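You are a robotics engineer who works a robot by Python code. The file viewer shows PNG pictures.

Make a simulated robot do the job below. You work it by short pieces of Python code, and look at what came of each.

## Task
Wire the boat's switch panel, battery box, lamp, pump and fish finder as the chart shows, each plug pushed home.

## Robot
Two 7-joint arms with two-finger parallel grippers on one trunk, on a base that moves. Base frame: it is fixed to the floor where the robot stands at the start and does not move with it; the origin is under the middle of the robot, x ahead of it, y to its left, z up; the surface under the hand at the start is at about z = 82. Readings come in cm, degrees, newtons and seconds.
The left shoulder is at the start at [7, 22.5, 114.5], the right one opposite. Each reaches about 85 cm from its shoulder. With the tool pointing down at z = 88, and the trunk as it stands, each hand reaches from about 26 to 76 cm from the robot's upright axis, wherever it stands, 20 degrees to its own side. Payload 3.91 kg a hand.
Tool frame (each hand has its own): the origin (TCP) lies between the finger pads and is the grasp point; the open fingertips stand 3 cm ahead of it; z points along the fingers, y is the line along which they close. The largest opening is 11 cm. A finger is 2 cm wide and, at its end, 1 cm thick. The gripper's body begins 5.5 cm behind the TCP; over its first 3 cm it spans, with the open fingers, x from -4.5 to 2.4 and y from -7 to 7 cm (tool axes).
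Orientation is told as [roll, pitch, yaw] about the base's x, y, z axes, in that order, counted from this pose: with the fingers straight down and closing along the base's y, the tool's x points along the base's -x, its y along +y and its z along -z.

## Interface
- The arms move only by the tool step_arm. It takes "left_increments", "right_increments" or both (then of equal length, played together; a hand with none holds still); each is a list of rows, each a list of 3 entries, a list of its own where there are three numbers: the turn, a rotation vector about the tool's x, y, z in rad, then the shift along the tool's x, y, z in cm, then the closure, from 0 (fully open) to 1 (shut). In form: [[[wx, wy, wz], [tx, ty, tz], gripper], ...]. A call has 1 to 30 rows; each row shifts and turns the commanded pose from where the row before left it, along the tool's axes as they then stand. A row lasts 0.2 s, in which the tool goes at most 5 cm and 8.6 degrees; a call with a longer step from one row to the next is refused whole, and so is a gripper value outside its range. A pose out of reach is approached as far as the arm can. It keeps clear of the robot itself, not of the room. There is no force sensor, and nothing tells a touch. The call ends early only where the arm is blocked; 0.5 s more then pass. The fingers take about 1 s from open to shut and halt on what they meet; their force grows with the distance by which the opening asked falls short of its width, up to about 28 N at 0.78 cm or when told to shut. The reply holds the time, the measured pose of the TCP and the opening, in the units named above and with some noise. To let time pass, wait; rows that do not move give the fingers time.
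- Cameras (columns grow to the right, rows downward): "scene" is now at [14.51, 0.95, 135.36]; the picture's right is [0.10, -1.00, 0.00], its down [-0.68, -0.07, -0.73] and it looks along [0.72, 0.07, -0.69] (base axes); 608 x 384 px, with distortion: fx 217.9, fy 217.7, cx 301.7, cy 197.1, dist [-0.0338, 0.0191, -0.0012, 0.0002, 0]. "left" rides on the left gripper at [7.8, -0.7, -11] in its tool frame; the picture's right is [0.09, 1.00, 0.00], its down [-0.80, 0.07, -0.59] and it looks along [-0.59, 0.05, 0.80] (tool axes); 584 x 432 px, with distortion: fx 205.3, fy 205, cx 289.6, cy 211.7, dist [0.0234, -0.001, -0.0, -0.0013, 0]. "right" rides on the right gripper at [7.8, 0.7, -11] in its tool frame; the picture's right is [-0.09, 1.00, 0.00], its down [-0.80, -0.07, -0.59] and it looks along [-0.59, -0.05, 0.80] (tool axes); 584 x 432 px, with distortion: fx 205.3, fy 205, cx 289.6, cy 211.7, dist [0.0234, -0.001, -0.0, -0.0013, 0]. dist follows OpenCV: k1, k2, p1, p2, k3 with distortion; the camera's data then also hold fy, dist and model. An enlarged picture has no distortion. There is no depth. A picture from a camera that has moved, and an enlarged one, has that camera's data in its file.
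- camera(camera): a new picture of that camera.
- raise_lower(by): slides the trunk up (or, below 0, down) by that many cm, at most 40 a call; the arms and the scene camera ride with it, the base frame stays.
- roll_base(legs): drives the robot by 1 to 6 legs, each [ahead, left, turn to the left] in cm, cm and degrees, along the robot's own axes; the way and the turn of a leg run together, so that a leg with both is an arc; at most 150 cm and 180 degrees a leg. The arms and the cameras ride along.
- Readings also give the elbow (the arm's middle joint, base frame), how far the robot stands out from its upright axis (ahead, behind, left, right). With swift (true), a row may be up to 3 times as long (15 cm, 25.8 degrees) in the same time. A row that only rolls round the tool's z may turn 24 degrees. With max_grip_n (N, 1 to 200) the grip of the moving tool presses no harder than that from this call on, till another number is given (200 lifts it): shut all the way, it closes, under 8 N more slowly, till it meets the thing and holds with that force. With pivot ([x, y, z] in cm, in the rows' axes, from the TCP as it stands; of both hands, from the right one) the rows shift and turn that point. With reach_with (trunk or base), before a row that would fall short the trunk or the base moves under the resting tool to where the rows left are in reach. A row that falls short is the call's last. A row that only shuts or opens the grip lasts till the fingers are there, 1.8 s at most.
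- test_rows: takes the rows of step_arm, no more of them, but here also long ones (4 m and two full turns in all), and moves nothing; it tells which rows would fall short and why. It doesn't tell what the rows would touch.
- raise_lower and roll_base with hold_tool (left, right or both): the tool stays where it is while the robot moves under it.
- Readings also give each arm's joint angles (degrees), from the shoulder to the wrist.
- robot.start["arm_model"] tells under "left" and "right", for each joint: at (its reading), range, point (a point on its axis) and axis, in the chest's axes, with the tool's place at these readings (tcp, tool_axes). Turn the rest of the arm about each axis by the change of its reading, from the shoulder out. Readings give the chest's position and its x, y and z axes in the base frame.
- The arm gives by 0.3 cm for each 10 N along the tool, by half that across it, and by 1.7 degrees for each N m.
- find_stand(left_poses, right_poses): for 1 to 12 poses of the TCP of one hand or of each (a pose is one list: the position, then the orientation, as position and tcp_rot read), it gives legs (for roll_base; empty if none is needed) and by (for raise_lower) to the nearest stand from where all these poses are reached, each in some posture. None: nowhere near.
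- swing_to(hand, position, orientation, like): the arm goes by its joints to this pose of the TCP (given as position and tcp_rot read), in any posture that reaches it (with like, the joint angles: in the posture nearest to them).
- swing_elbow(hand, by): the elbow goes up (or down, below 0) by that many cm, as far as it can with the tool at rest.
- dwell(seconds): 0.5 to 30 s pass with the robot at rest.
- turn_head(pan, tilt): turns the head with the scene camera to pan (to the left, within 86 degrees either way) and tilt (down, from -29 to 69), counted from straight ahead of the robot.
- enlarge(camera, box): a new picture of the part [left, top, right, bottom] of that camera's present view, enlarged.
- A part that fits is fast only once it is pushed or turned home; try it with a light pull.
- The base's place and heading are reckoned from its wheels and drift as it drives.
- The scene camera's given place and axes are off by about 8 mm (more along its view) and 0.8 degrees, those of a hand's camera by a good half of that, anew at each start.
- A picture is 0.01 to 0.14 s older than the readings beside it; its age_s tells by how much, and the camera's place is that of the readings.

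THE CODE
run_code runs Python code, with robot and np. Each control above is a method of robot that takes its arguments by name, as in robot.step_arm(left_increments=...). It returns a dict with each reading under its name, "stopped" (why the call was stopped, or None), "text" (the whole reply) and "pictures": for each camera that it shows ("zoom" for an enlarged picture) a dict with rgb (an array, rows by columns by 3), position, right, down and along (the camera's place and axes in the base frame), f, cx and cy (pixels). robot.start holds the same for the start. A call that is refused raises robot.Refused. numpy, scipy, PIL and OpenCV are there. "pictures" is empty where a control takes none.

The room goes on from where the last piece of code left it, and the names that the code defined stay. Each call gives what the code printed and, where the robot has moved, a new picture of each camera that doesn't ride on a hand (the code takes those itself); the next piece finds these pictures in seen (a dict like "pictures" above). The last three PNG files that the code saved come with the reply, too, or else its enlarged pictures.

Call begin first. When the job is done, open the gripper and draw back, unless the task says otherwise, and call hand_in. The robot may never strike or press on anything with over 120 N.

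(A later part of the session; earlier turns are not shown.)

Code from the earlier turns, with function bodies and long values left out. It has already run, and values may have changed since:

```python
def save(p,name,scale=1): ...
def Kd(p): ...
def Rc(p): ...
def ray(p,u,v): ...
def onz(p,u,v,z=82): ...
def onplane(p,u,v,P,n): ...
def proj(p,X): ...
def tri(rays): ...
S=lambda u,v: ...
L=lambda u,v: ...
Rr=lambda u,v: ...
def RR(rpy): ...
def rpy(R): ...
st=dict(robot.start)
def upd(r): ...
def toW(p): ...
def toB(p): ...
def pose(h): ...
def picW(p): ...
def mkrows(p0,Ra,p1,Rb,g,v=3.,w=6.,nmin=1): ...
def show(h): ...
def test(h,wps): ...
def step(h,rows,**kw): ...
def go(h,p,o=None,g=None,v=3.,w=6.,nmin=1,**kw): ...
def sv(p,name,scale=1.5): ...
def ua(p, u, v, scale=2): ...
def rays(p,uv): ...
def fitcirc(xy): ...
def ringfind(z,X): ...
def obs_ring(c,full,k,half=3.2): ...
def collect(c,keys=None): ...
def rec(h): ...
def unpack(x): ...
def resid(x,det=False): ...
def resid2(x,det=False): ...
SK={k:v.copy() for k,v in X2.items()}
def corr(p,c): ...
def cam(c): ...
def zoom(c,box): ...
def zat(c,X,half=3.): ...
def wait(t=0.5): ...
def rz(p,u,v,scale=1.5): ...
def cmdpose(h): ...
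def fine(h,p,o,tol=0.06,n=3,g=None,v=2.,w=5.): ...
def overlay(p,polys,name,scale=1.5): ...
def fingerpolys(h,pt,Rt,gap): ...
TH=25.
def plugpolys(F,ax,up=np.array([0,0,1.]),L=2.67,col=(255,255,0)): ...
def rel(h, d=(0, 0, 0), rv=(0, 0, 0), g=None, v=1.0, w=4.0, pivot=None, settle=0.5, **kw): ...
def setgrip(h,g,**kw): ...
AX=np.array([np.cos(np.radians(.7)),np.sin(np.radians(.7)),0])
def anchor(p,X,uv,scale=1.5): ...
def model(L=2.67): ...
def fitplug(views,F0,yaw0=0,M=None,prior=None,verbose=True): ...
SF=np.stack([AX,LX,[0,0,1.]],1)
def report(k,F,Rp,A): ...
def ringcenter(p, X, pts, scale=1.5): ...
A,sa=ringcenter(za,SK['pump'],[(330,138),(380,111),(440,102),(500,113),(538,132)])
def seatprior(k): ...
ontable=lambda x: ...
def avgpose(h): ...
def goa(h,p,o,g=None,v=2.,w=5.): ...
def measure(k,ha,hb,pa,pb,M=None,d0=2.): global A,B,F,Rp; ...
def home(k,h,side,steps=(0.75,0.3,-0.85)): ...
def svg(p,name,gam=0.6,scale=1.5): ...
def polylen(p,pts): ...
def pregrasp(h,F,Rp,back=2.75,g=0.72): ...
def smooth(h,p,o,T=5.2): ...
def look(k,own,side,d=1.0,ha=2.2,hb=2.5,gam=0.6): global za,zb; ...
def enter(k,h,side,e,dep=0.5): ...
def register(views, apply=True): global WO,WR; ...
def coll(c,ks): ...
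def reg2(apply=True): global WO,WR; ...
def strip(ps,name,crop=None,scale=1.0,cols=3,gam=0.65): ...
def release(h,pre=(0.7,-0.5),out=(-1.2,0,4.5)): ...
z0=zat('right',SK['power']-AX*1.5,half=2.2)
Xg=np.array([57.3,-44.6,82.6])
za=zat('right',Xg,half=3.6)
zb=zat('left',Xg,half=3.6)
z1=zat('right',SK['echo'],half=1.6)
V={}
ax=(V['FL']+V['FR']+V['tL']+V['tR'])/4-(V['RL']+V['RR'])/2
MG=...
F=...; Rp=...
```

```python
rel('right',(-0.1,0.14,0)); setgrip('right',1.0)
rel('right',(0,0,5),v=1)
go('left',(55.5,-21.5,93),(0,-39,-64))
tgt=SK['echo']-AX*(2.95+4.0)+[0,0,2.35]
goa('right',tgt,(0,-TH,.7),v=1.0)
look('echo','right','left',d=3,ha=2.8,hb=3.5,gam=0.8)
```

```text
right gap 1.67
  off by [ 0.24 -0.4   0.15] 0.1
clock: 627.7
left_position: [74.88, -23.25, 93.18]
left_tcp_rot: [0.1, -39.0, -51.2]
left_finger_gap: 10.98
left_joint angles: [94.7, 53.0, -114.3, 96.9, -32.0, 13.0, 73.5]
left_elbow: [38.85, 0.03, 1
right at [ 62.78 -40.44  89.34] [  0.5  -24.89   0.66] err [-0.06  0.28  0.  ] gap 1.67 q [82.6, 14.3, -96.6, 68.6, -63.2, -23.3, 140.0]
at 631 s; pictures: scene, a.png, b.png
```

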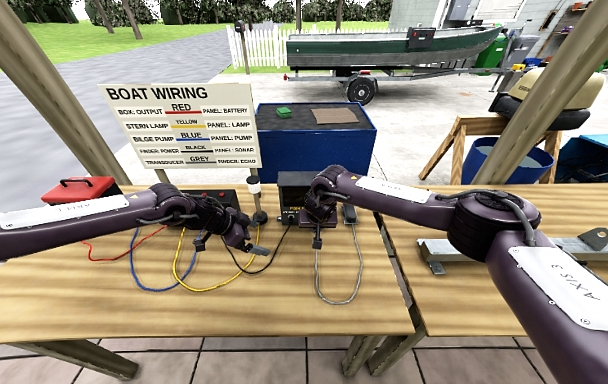

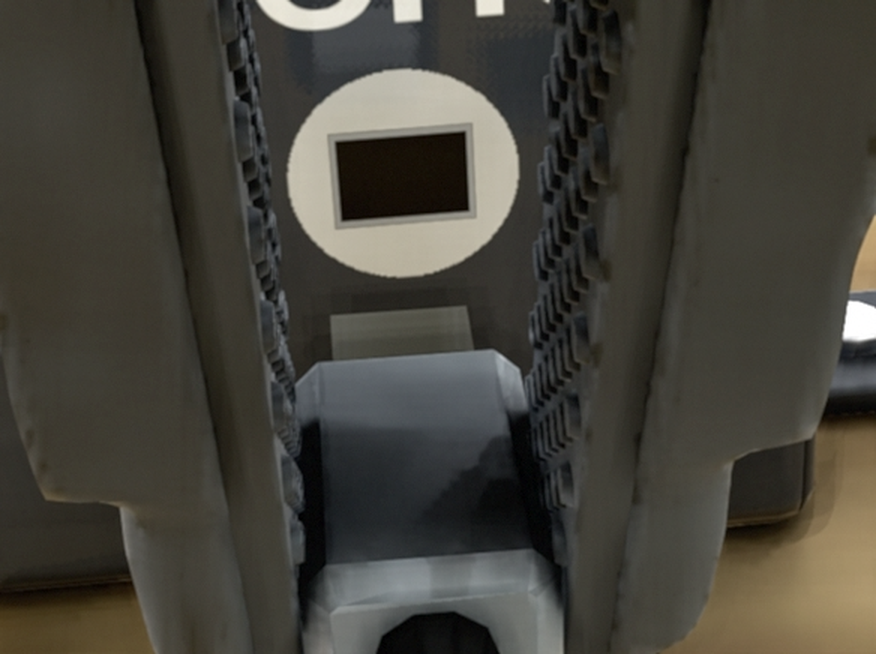

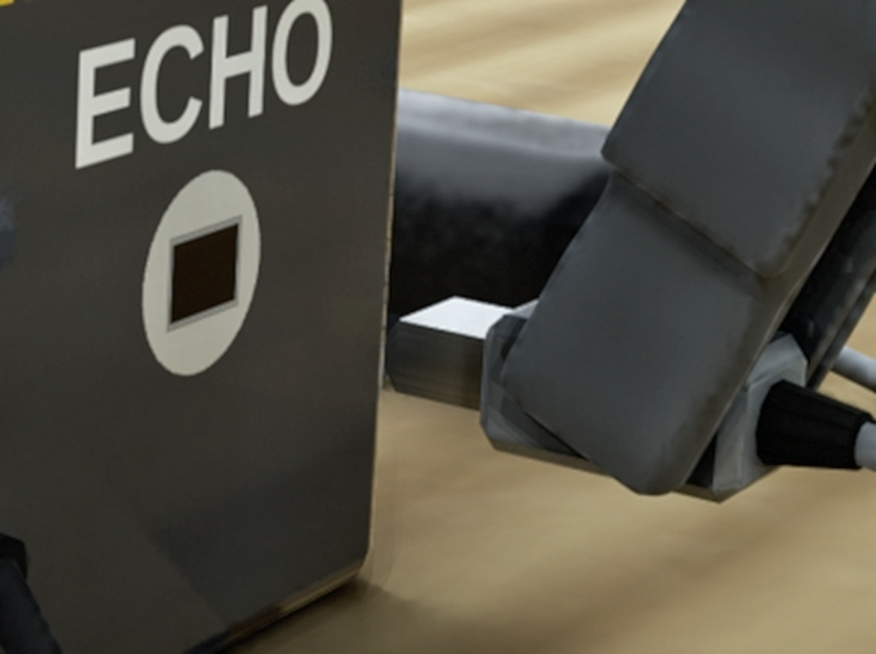

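```python
e=measure('echo',(403,176),(204,273),dict(tL=(330,315),tR=(467,306),FTL=(316,362),FTR=(494,349),RTL=(327,564),RTR=(533,548),FUR=(521,369)),
  dict(tL=(399,319),tR=(453,295),tLb=(396,391),FTL=(503,315),RLL=(715,487)),M=MG,d0=4)
Q=np.array([SF.T@(onplane(A,*ua(A,*uv,1.5),SK['echo'],AX)-SK['echo']) for uv in [(335,141),(466,132),(469,210),(342,220)]]); print(Q)
rel('right',SF@[-e[0]-0.3-0.4,-e[1],-e[2]],v=0.6); show('right')
look('echo','right','left',gam=0.7)
```

```text
face [ 65.74 -40.48  86.84] rpy [-0.15  0.28  0.91] tL:0.01 tR:0.01 FTL:0.03 FTR:0.00 RTL:0.02 RTR:0.00 FUR:0.02 tL:0.01 tR:0.02 tLb:0.01 FTL:0.02 RLL:0.05
tip rel socket [-3.05  0.21 -0.16] face in tool [-1.57 -0.    3.57]
[[ 0.    0.65  0.44]
 [-0.   -0.65  0.43]
 [-0.   -0.64 -0.44]
 [-0.    0.64 -0.44]]
right [ 65.13 -40.75  89.53] [  0.5  -24.9    0.68] gap 1.67 q [82.7, 11.9, -96.5, 61.5, -61.9, -20.9, 135.7] elb [ 35.91 -63.66 119.47]
at 633 s; pictures: scene, a.png, b.png
```

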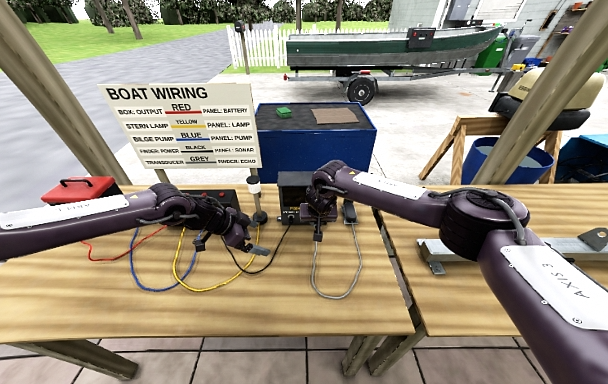

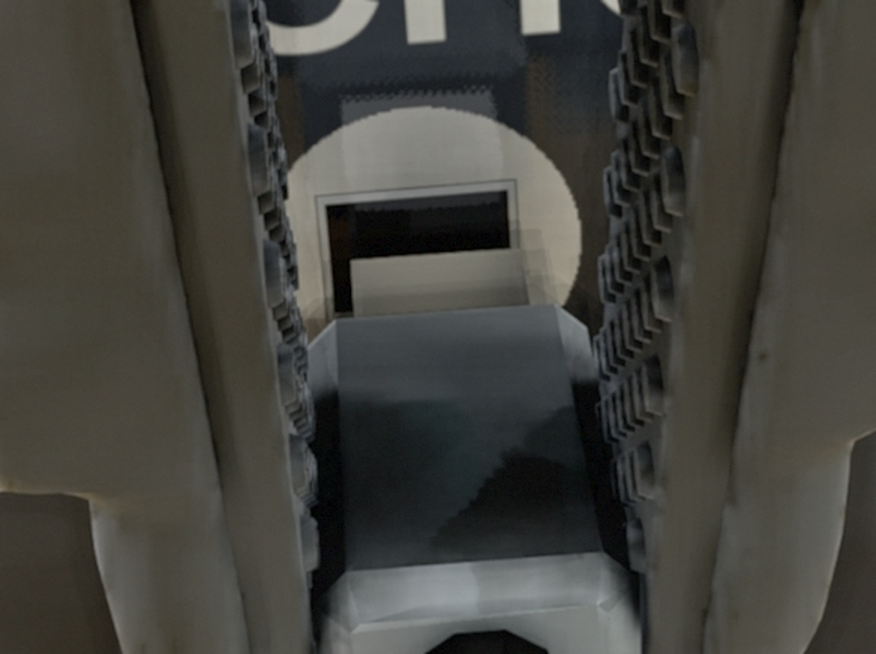

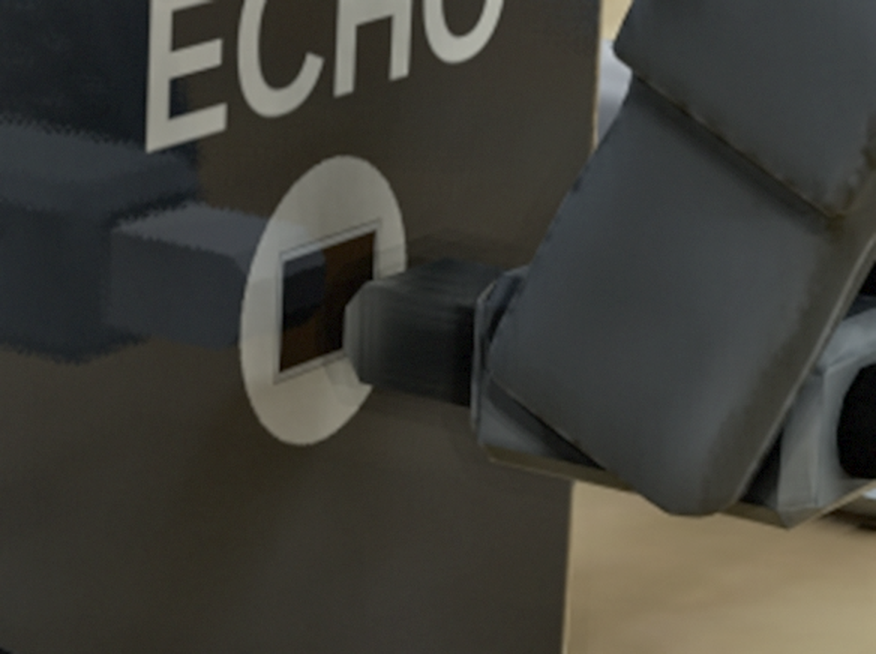

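```python
def slotc(p,pts):
    X=SK['echo']; offs=[onplane(p,*ua(p,*uv,1.5),X,AX)-SF@[0,a_,b_] for uv,(a_,b_) in pts]
    uv=proj(p,np.mean(offs,0))[0]; H,W=p['rgb'].shape[:2]
    return ((W-1-uv[0]+.5)*1.5-.5,(H-1-uv[1]+.5)*1.5-.5)
ha=slotc(za,[((326,205),(.65,.44)),((508,192),(-.65,.44))]); hb=slotc(zb,[((283,262),(.65,.44)),((280,372),(.65,-.44)),((376,232),(-.65,.44))])
e=measure('echo',ha,hb,dict(tL=(350,260),tR=(521,249),FTL=(335,320),FTR=(555,304),RTL=(346,572),RTR=(603,551),FUR=(588,329)),
  dict(tL=(364,286),tLb=(361,382),RLL=(781,509)),M=MG,d0=2)
rel('right',SF@[0.2,-e[1],-e[2]],v=0.3)
look('echo','right','left',gam=0.7,ha=1.8,hb=2.0,d=0.5)
```

```text
face [ 68.09 -40.74  86.96] rpy [0.17 0.32 0.77] tL:0.02 tR:0.00 FTL:0.01 FTR:0.00 RTL:0.01 RTR:0.01 FUR:0.01 tL:0.01 tLb:0.01 RLL:0.05
tip rel socket [-0.7  -0.08 -0.04] face in tool [-1.53  0.    3.52]
at 634 s; pictures: scene, a.png, b.png
```

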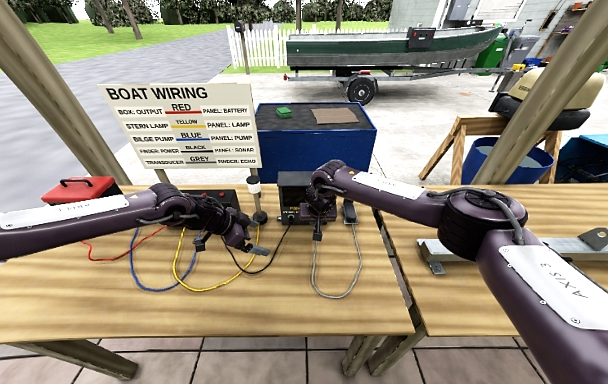

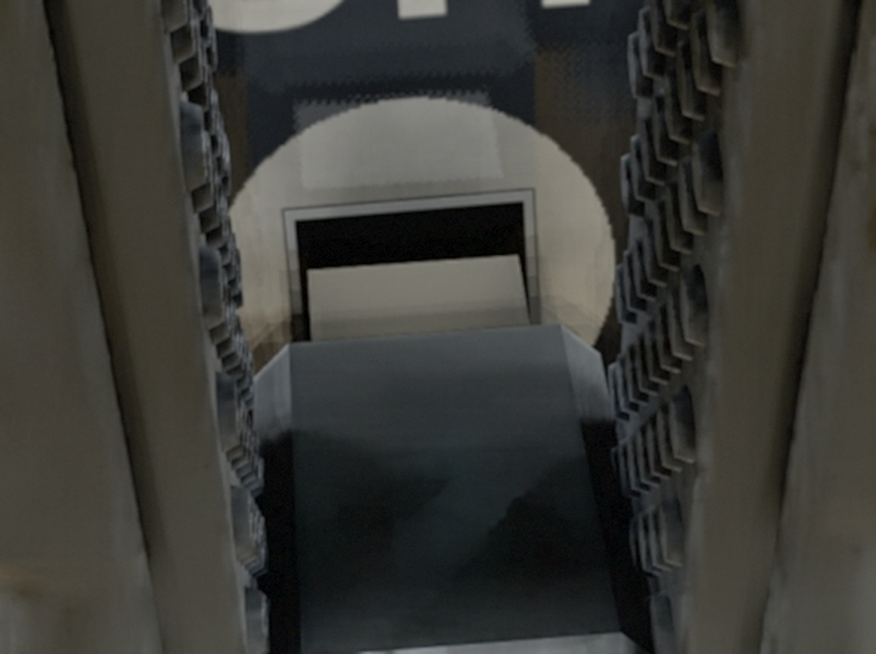

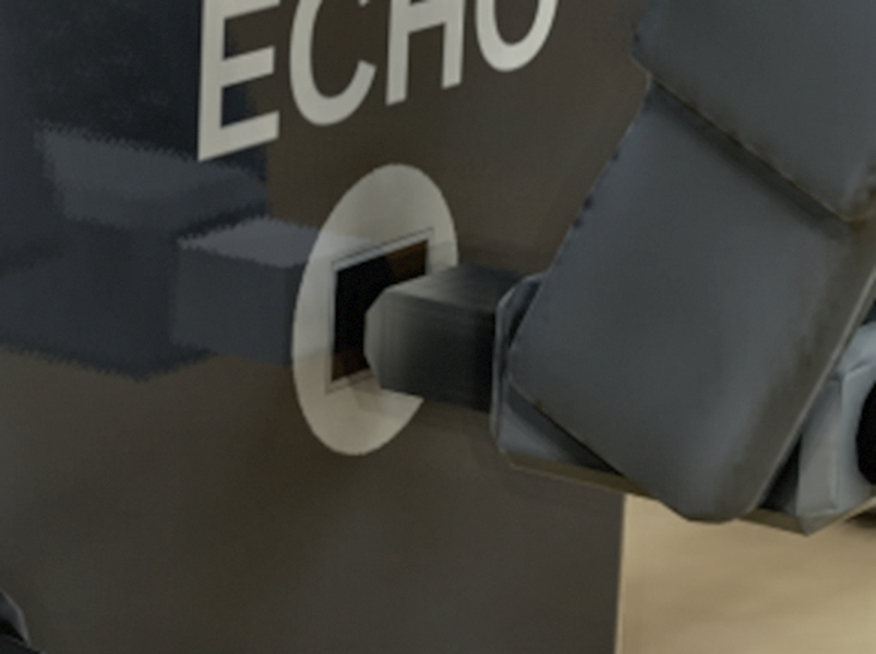

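```python
ha=slotc(za,[((296,221),(.65,.44)),((523,204),(-.65,.44))]); hb=slotc(zb,[((336,271),(.65,.44)),((333,381),(.65,-.44)),((427,240),(-.65,.44))])
e=measure('echo',ha,hb,dict(tL=(307,269),tR=(519,255),FTL=(289,344),FTR=(562,324),RTR=(622,632),FUR=(602,353)),
  dict(tL=(385,290),tLb=(381,387),RLL=(800,513)),M=MG,d0=2)
e[0]+=0.3
enter('echo','right','left',e,dep=0.7)
```

```text
face [ 68.32 -40.64  86.96] rpy [ 0.08 -0.04  0.98] tL:0.01 tR:0.01 FTL:0.01 FTR:0.00 RTR:0.01 FUR:0.00 tL:0.01 tLb:0.01 RLL:0.03
tip rel socket [-0.47  0.01 -0.03] face in tool [-1.56  0.    3.54]
right [ 65.86 -40.69  89.61] [  0.6  -24.7    0.78] gap 1.67 q [82.7, 10.4, -96.4, 57.9, -61.5, -19.4, 133.7] elb [ 36.1  -62.97 119.28]
at 637 s; pictures: scene, a.png
```

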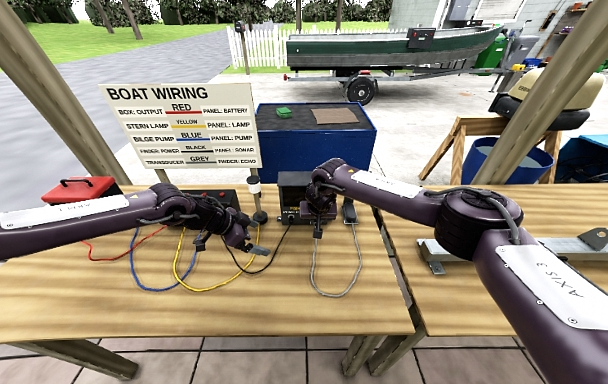

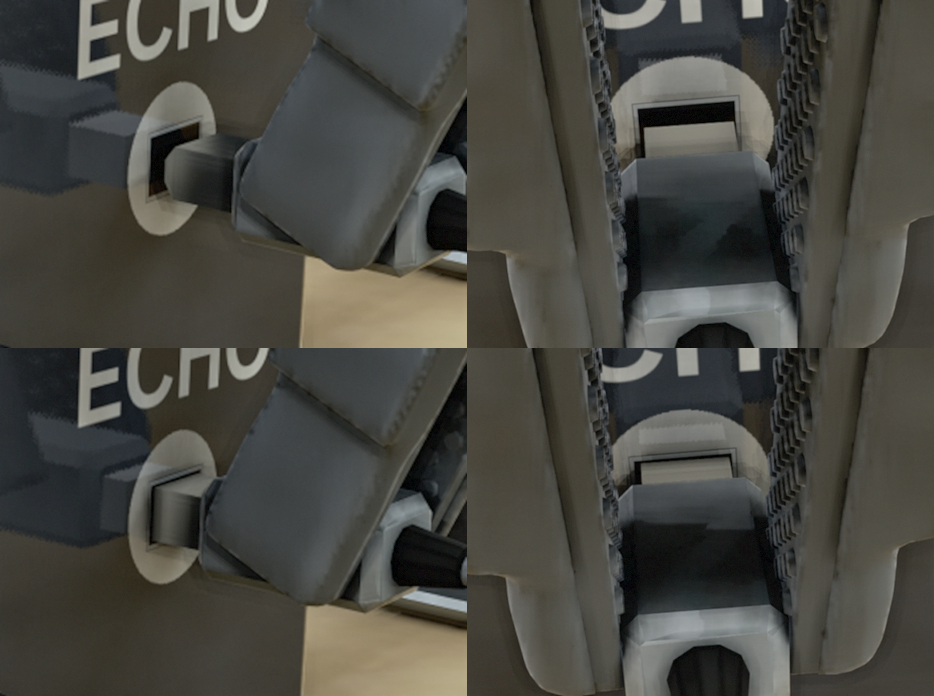

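```python
home('echo','right','left',steps=(0.95,0.35,-0.95))
```

```text
0.95 [ 66.76 -40.65  89.53] [  0.4  -24.4    0.88]
0.35 [ 66.81 -40.64  89.66] [  0.5  -24.3    0.98]
-0.95 [ 66.77 -40.64  89.6 ] [  0.6  -25.2    0.58]
at 642 s; pictures: scene, a.png
```

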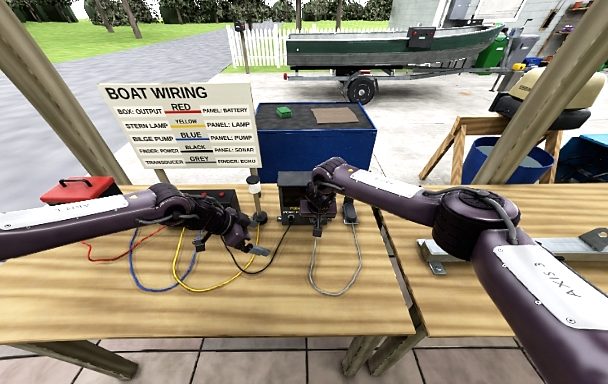

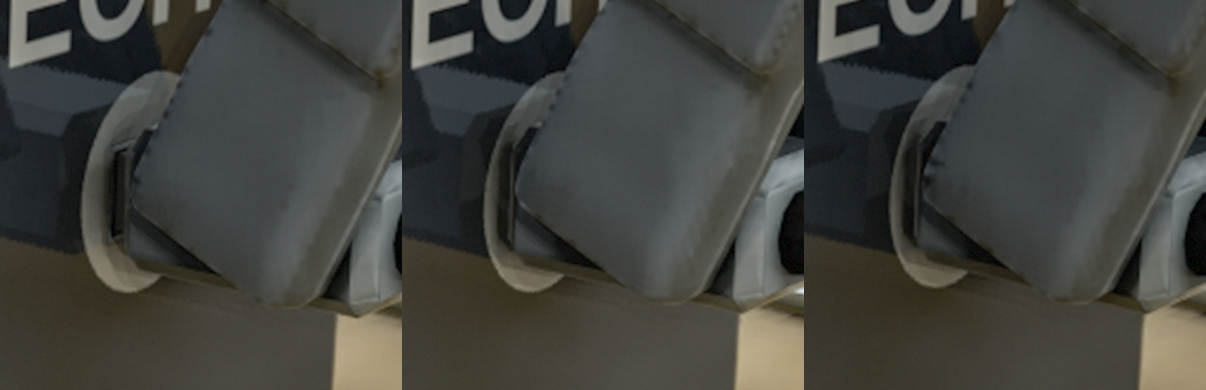

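```python
home('echo','right','left',steps=(0.95,0.25,-1.25))
```

```text
0.95 [ 66.82 -40.64  89.66] [  0.6  -24.2    0.98]
0.25 [ 66.85 -40.63  89.68] [  0.3  -23.9    0.98]
-1.25 [ 66.87 -40.61  89.58] [  0.4  -25.5    0.48]
at 648 s; pictures: scene, a.png
```

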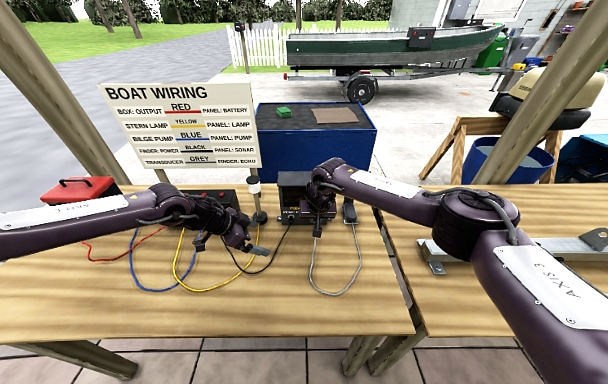

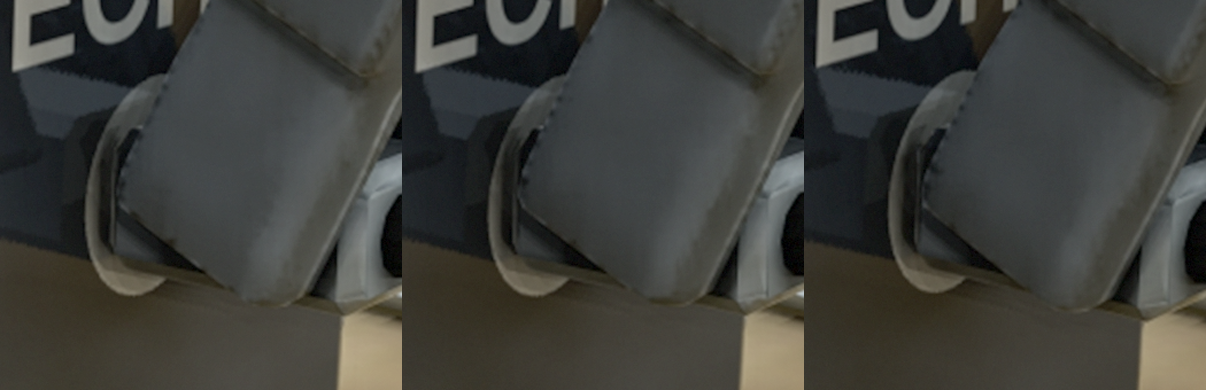

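```python
for d in (0.7,-0.45): rel('right',SF@[d,0,0],v=0.2,settle=0)
wait(); setgrip('right',0.68); rel('right',(-2.2,0,4),v=1)
go('right',(56,-48,98),(0,-28,25),v=1.5); go('right',(57,-54,93),(0,-38,68),g=0); wait()
zb=zat('right',SK['echo']-AX*1.5,half=2.2); svg(zb,'a.png',0.8)
go('left',(57,-19,94),(0,-36,-70)); wait()
za=zat('left',(SK['echo']+SK['power'])/2-AX*1.5,half=3.6); svg(za,'b.png',0.7)
```

```text
right gap 3.49
  off by [-0.15  0.45 -0.2 ] 0.6
clock: 660.5
left_position: [75.22, -19.74, 93.83]
left_tcp_rot: [0.1, -36.4, -57.7]
left_finger_gap: 10.98
left_joint angles: [95.4, 52.0, -113.1, 89.3, -38.9, 22.1, 63.7]
left_elbow: [39.58, -0.43,
at 661 s; pictures: scene, a.png, b.png
```

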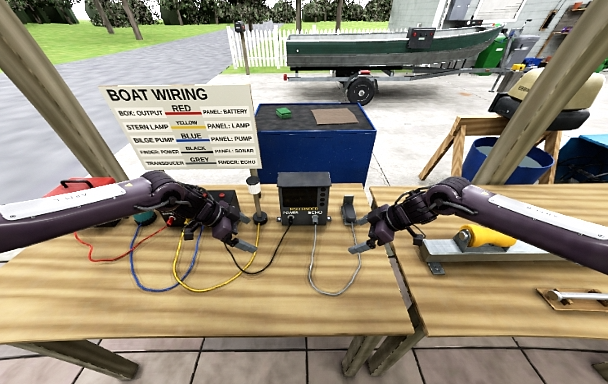

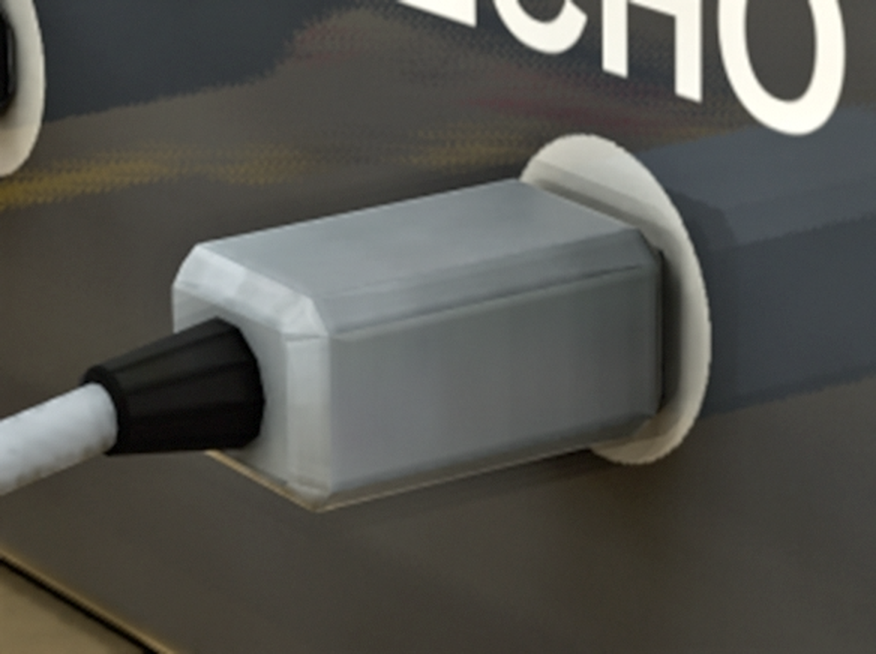

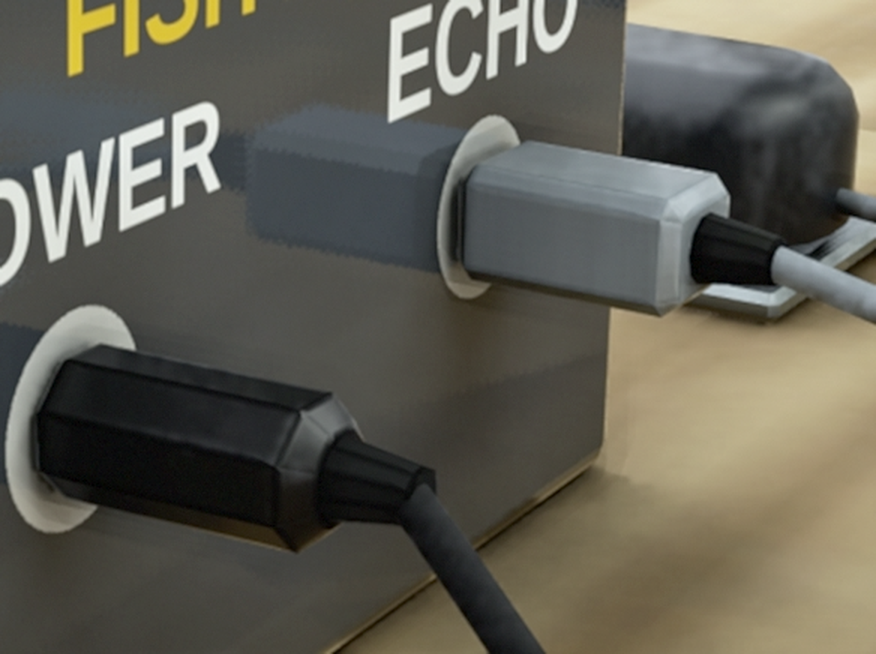

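```python
B,sb=ringcenter(zb,SK['echo'],[(521,178),(545,146),(582,134),(640,165),(690,235),(710,330),(698,410),(640,464),(600,455)])
F,Rp=fitplug([(B,dict(FTL=(515,179),FTR=(637,229),RTL=(200,243),RTR=(311,297),RUR=(331,338),FUR=(647,266)))],SK['echo'],M=MG,prior=seatprior('echo')); print('echo gap',SF.T@(F-SK['echo']))
A,sa=ringcenter(za,SK['power'],[(135,345),(118,315),(90,305),(45,330),(15,390),(6,450),(20,510),(55,533),(90,515)])
F,Rp=fitplug([(A,dict(FTR=(101,344),FTL=(66,360),FUL=(38,415),FLL=(40,472),RTR=(332,393),RTL=(301,412),RUL=(277,466),RBL=(295,552)))],SK['power'],prior=seatprior('power')); print('power gap',SF.T@(F-SK['power']))
go('left',(48,-18,108),(0,-25,-30)); go('right',(46,-58,110),(0,-25,25))
r=upd(robot.roll_base(legs=[[0,40,0]])); print(r['stopped'],toW([*st['robot x, y, heading'][:2],0]))
go('right',(54,-20,98),(0,-36,58)); go('left',(52,28,100),(0,-36,40)); wait(10)
z0=zat('right',(SK['pump']+SK['lamp'])/2-AX*1.5+[0,-1,0],half=6); svg(z0,'a.png',0.75)
z1=zat('left',SK['box']-AX*1.5,half=3); svg(z1,'b.png',0.8,1.1)
```

```text
face [ 69.81 -40.64  86.98] rpy [ 0.87  0.11 -0.25] FTL:0.01 FTR:0.02 RTL:0.01 RTR:0.01 RUR:0.01 FUR:0.06
echo gap [ 0.02 -0.   -0.  ]
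face [ 69.59 -31.82  86.99] rpy [ 0.69 -0.16  1.21] FTR:0.02 FTL:0.01 FUL:0.01 FLL:0.01 RTR:0.02 RTL:0.02 RUL:0.02 RBL:0.04
power gap [-0.1   0.   -0.01]
None [-0.57  3.19 -0.03]
  off by [-1.25 -2.06  2.57] 23.1
clock: 671.8
left_position: [59.4, 22.29, 102.6]
left_tcp_rot: [1.8, -32.3, 29.1]
left_finger_gap: 10.98
left_joint angles: [102.5, 50.4, -99.8, 117.5, -83.9, -25.6, 172.9]
left_elbow: [30.89, 38.31,
at 682 s; pictures: scene, a.png, b.png
```

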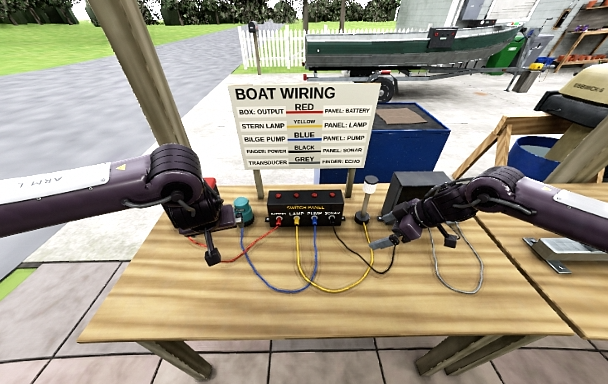

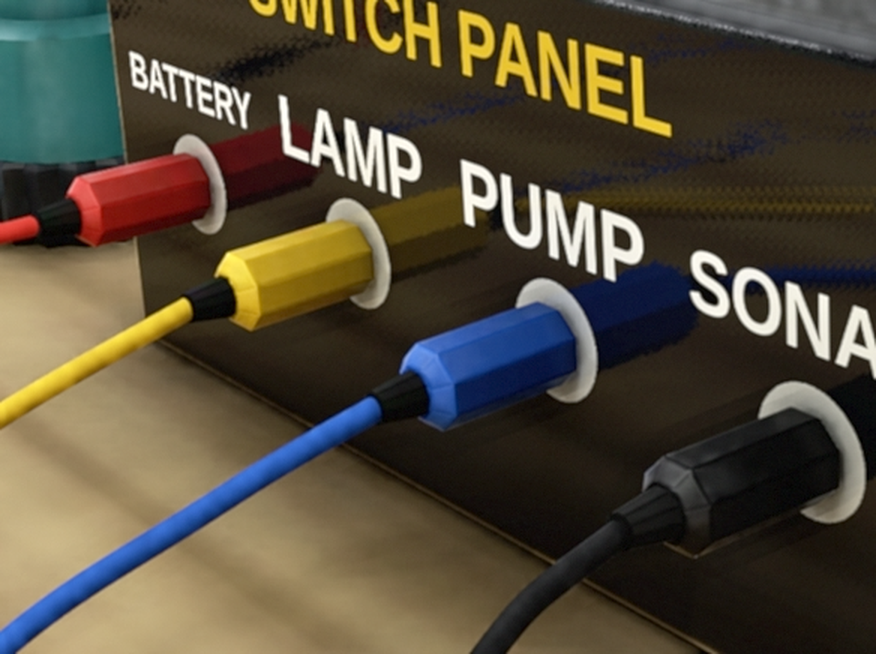

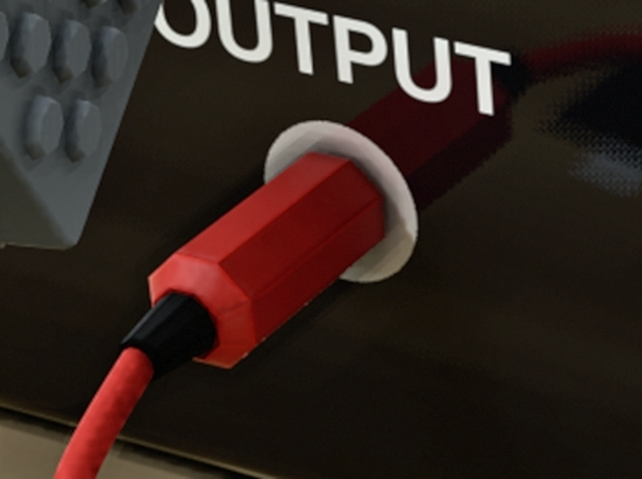

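```python
go('left',(44,32,116),(0,-15,-10),g=0); go('right',(44,-28,116),(0,-15,15),g=0); wait(2); show('left'); show('right')
sv(zoom('scene',[140,150,500,340]),'a.png',1.7)
```

```text
left [ 44.13  31.91 116.21] [ -0.   -15.2   -9.82] gap 10.98 q [150.5, 61.8, -125.0, 117.3, -84.4, 22.2, 131.1] elb [ 14.87  51.59 135.98]
right [ 43.76 -28.21 115.93] [ -0.1  -15.3   15.18] gap 10.99 q [156.8, 65.2, -132.4, 116.1, -84.3, 22.9, 120.3] elb [ 13.18 -46.01 135.46]
at 688 s; pictures: scene, a.png
```

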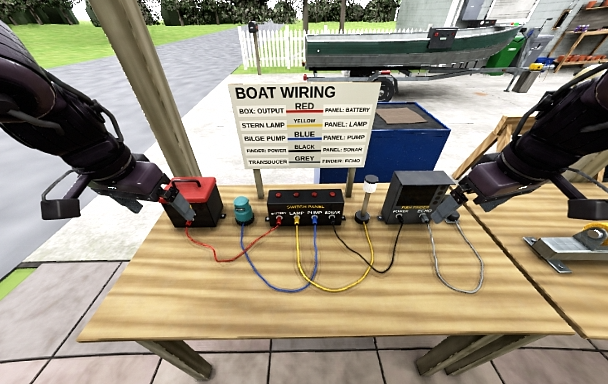

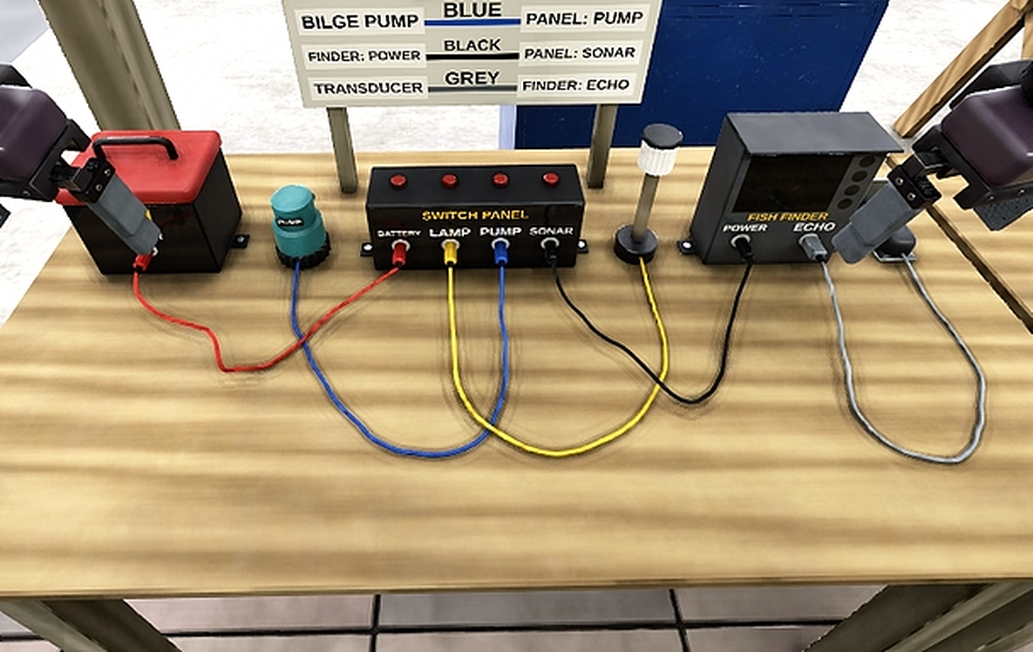

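Request:
hand_in()

```text
Handed in.
```

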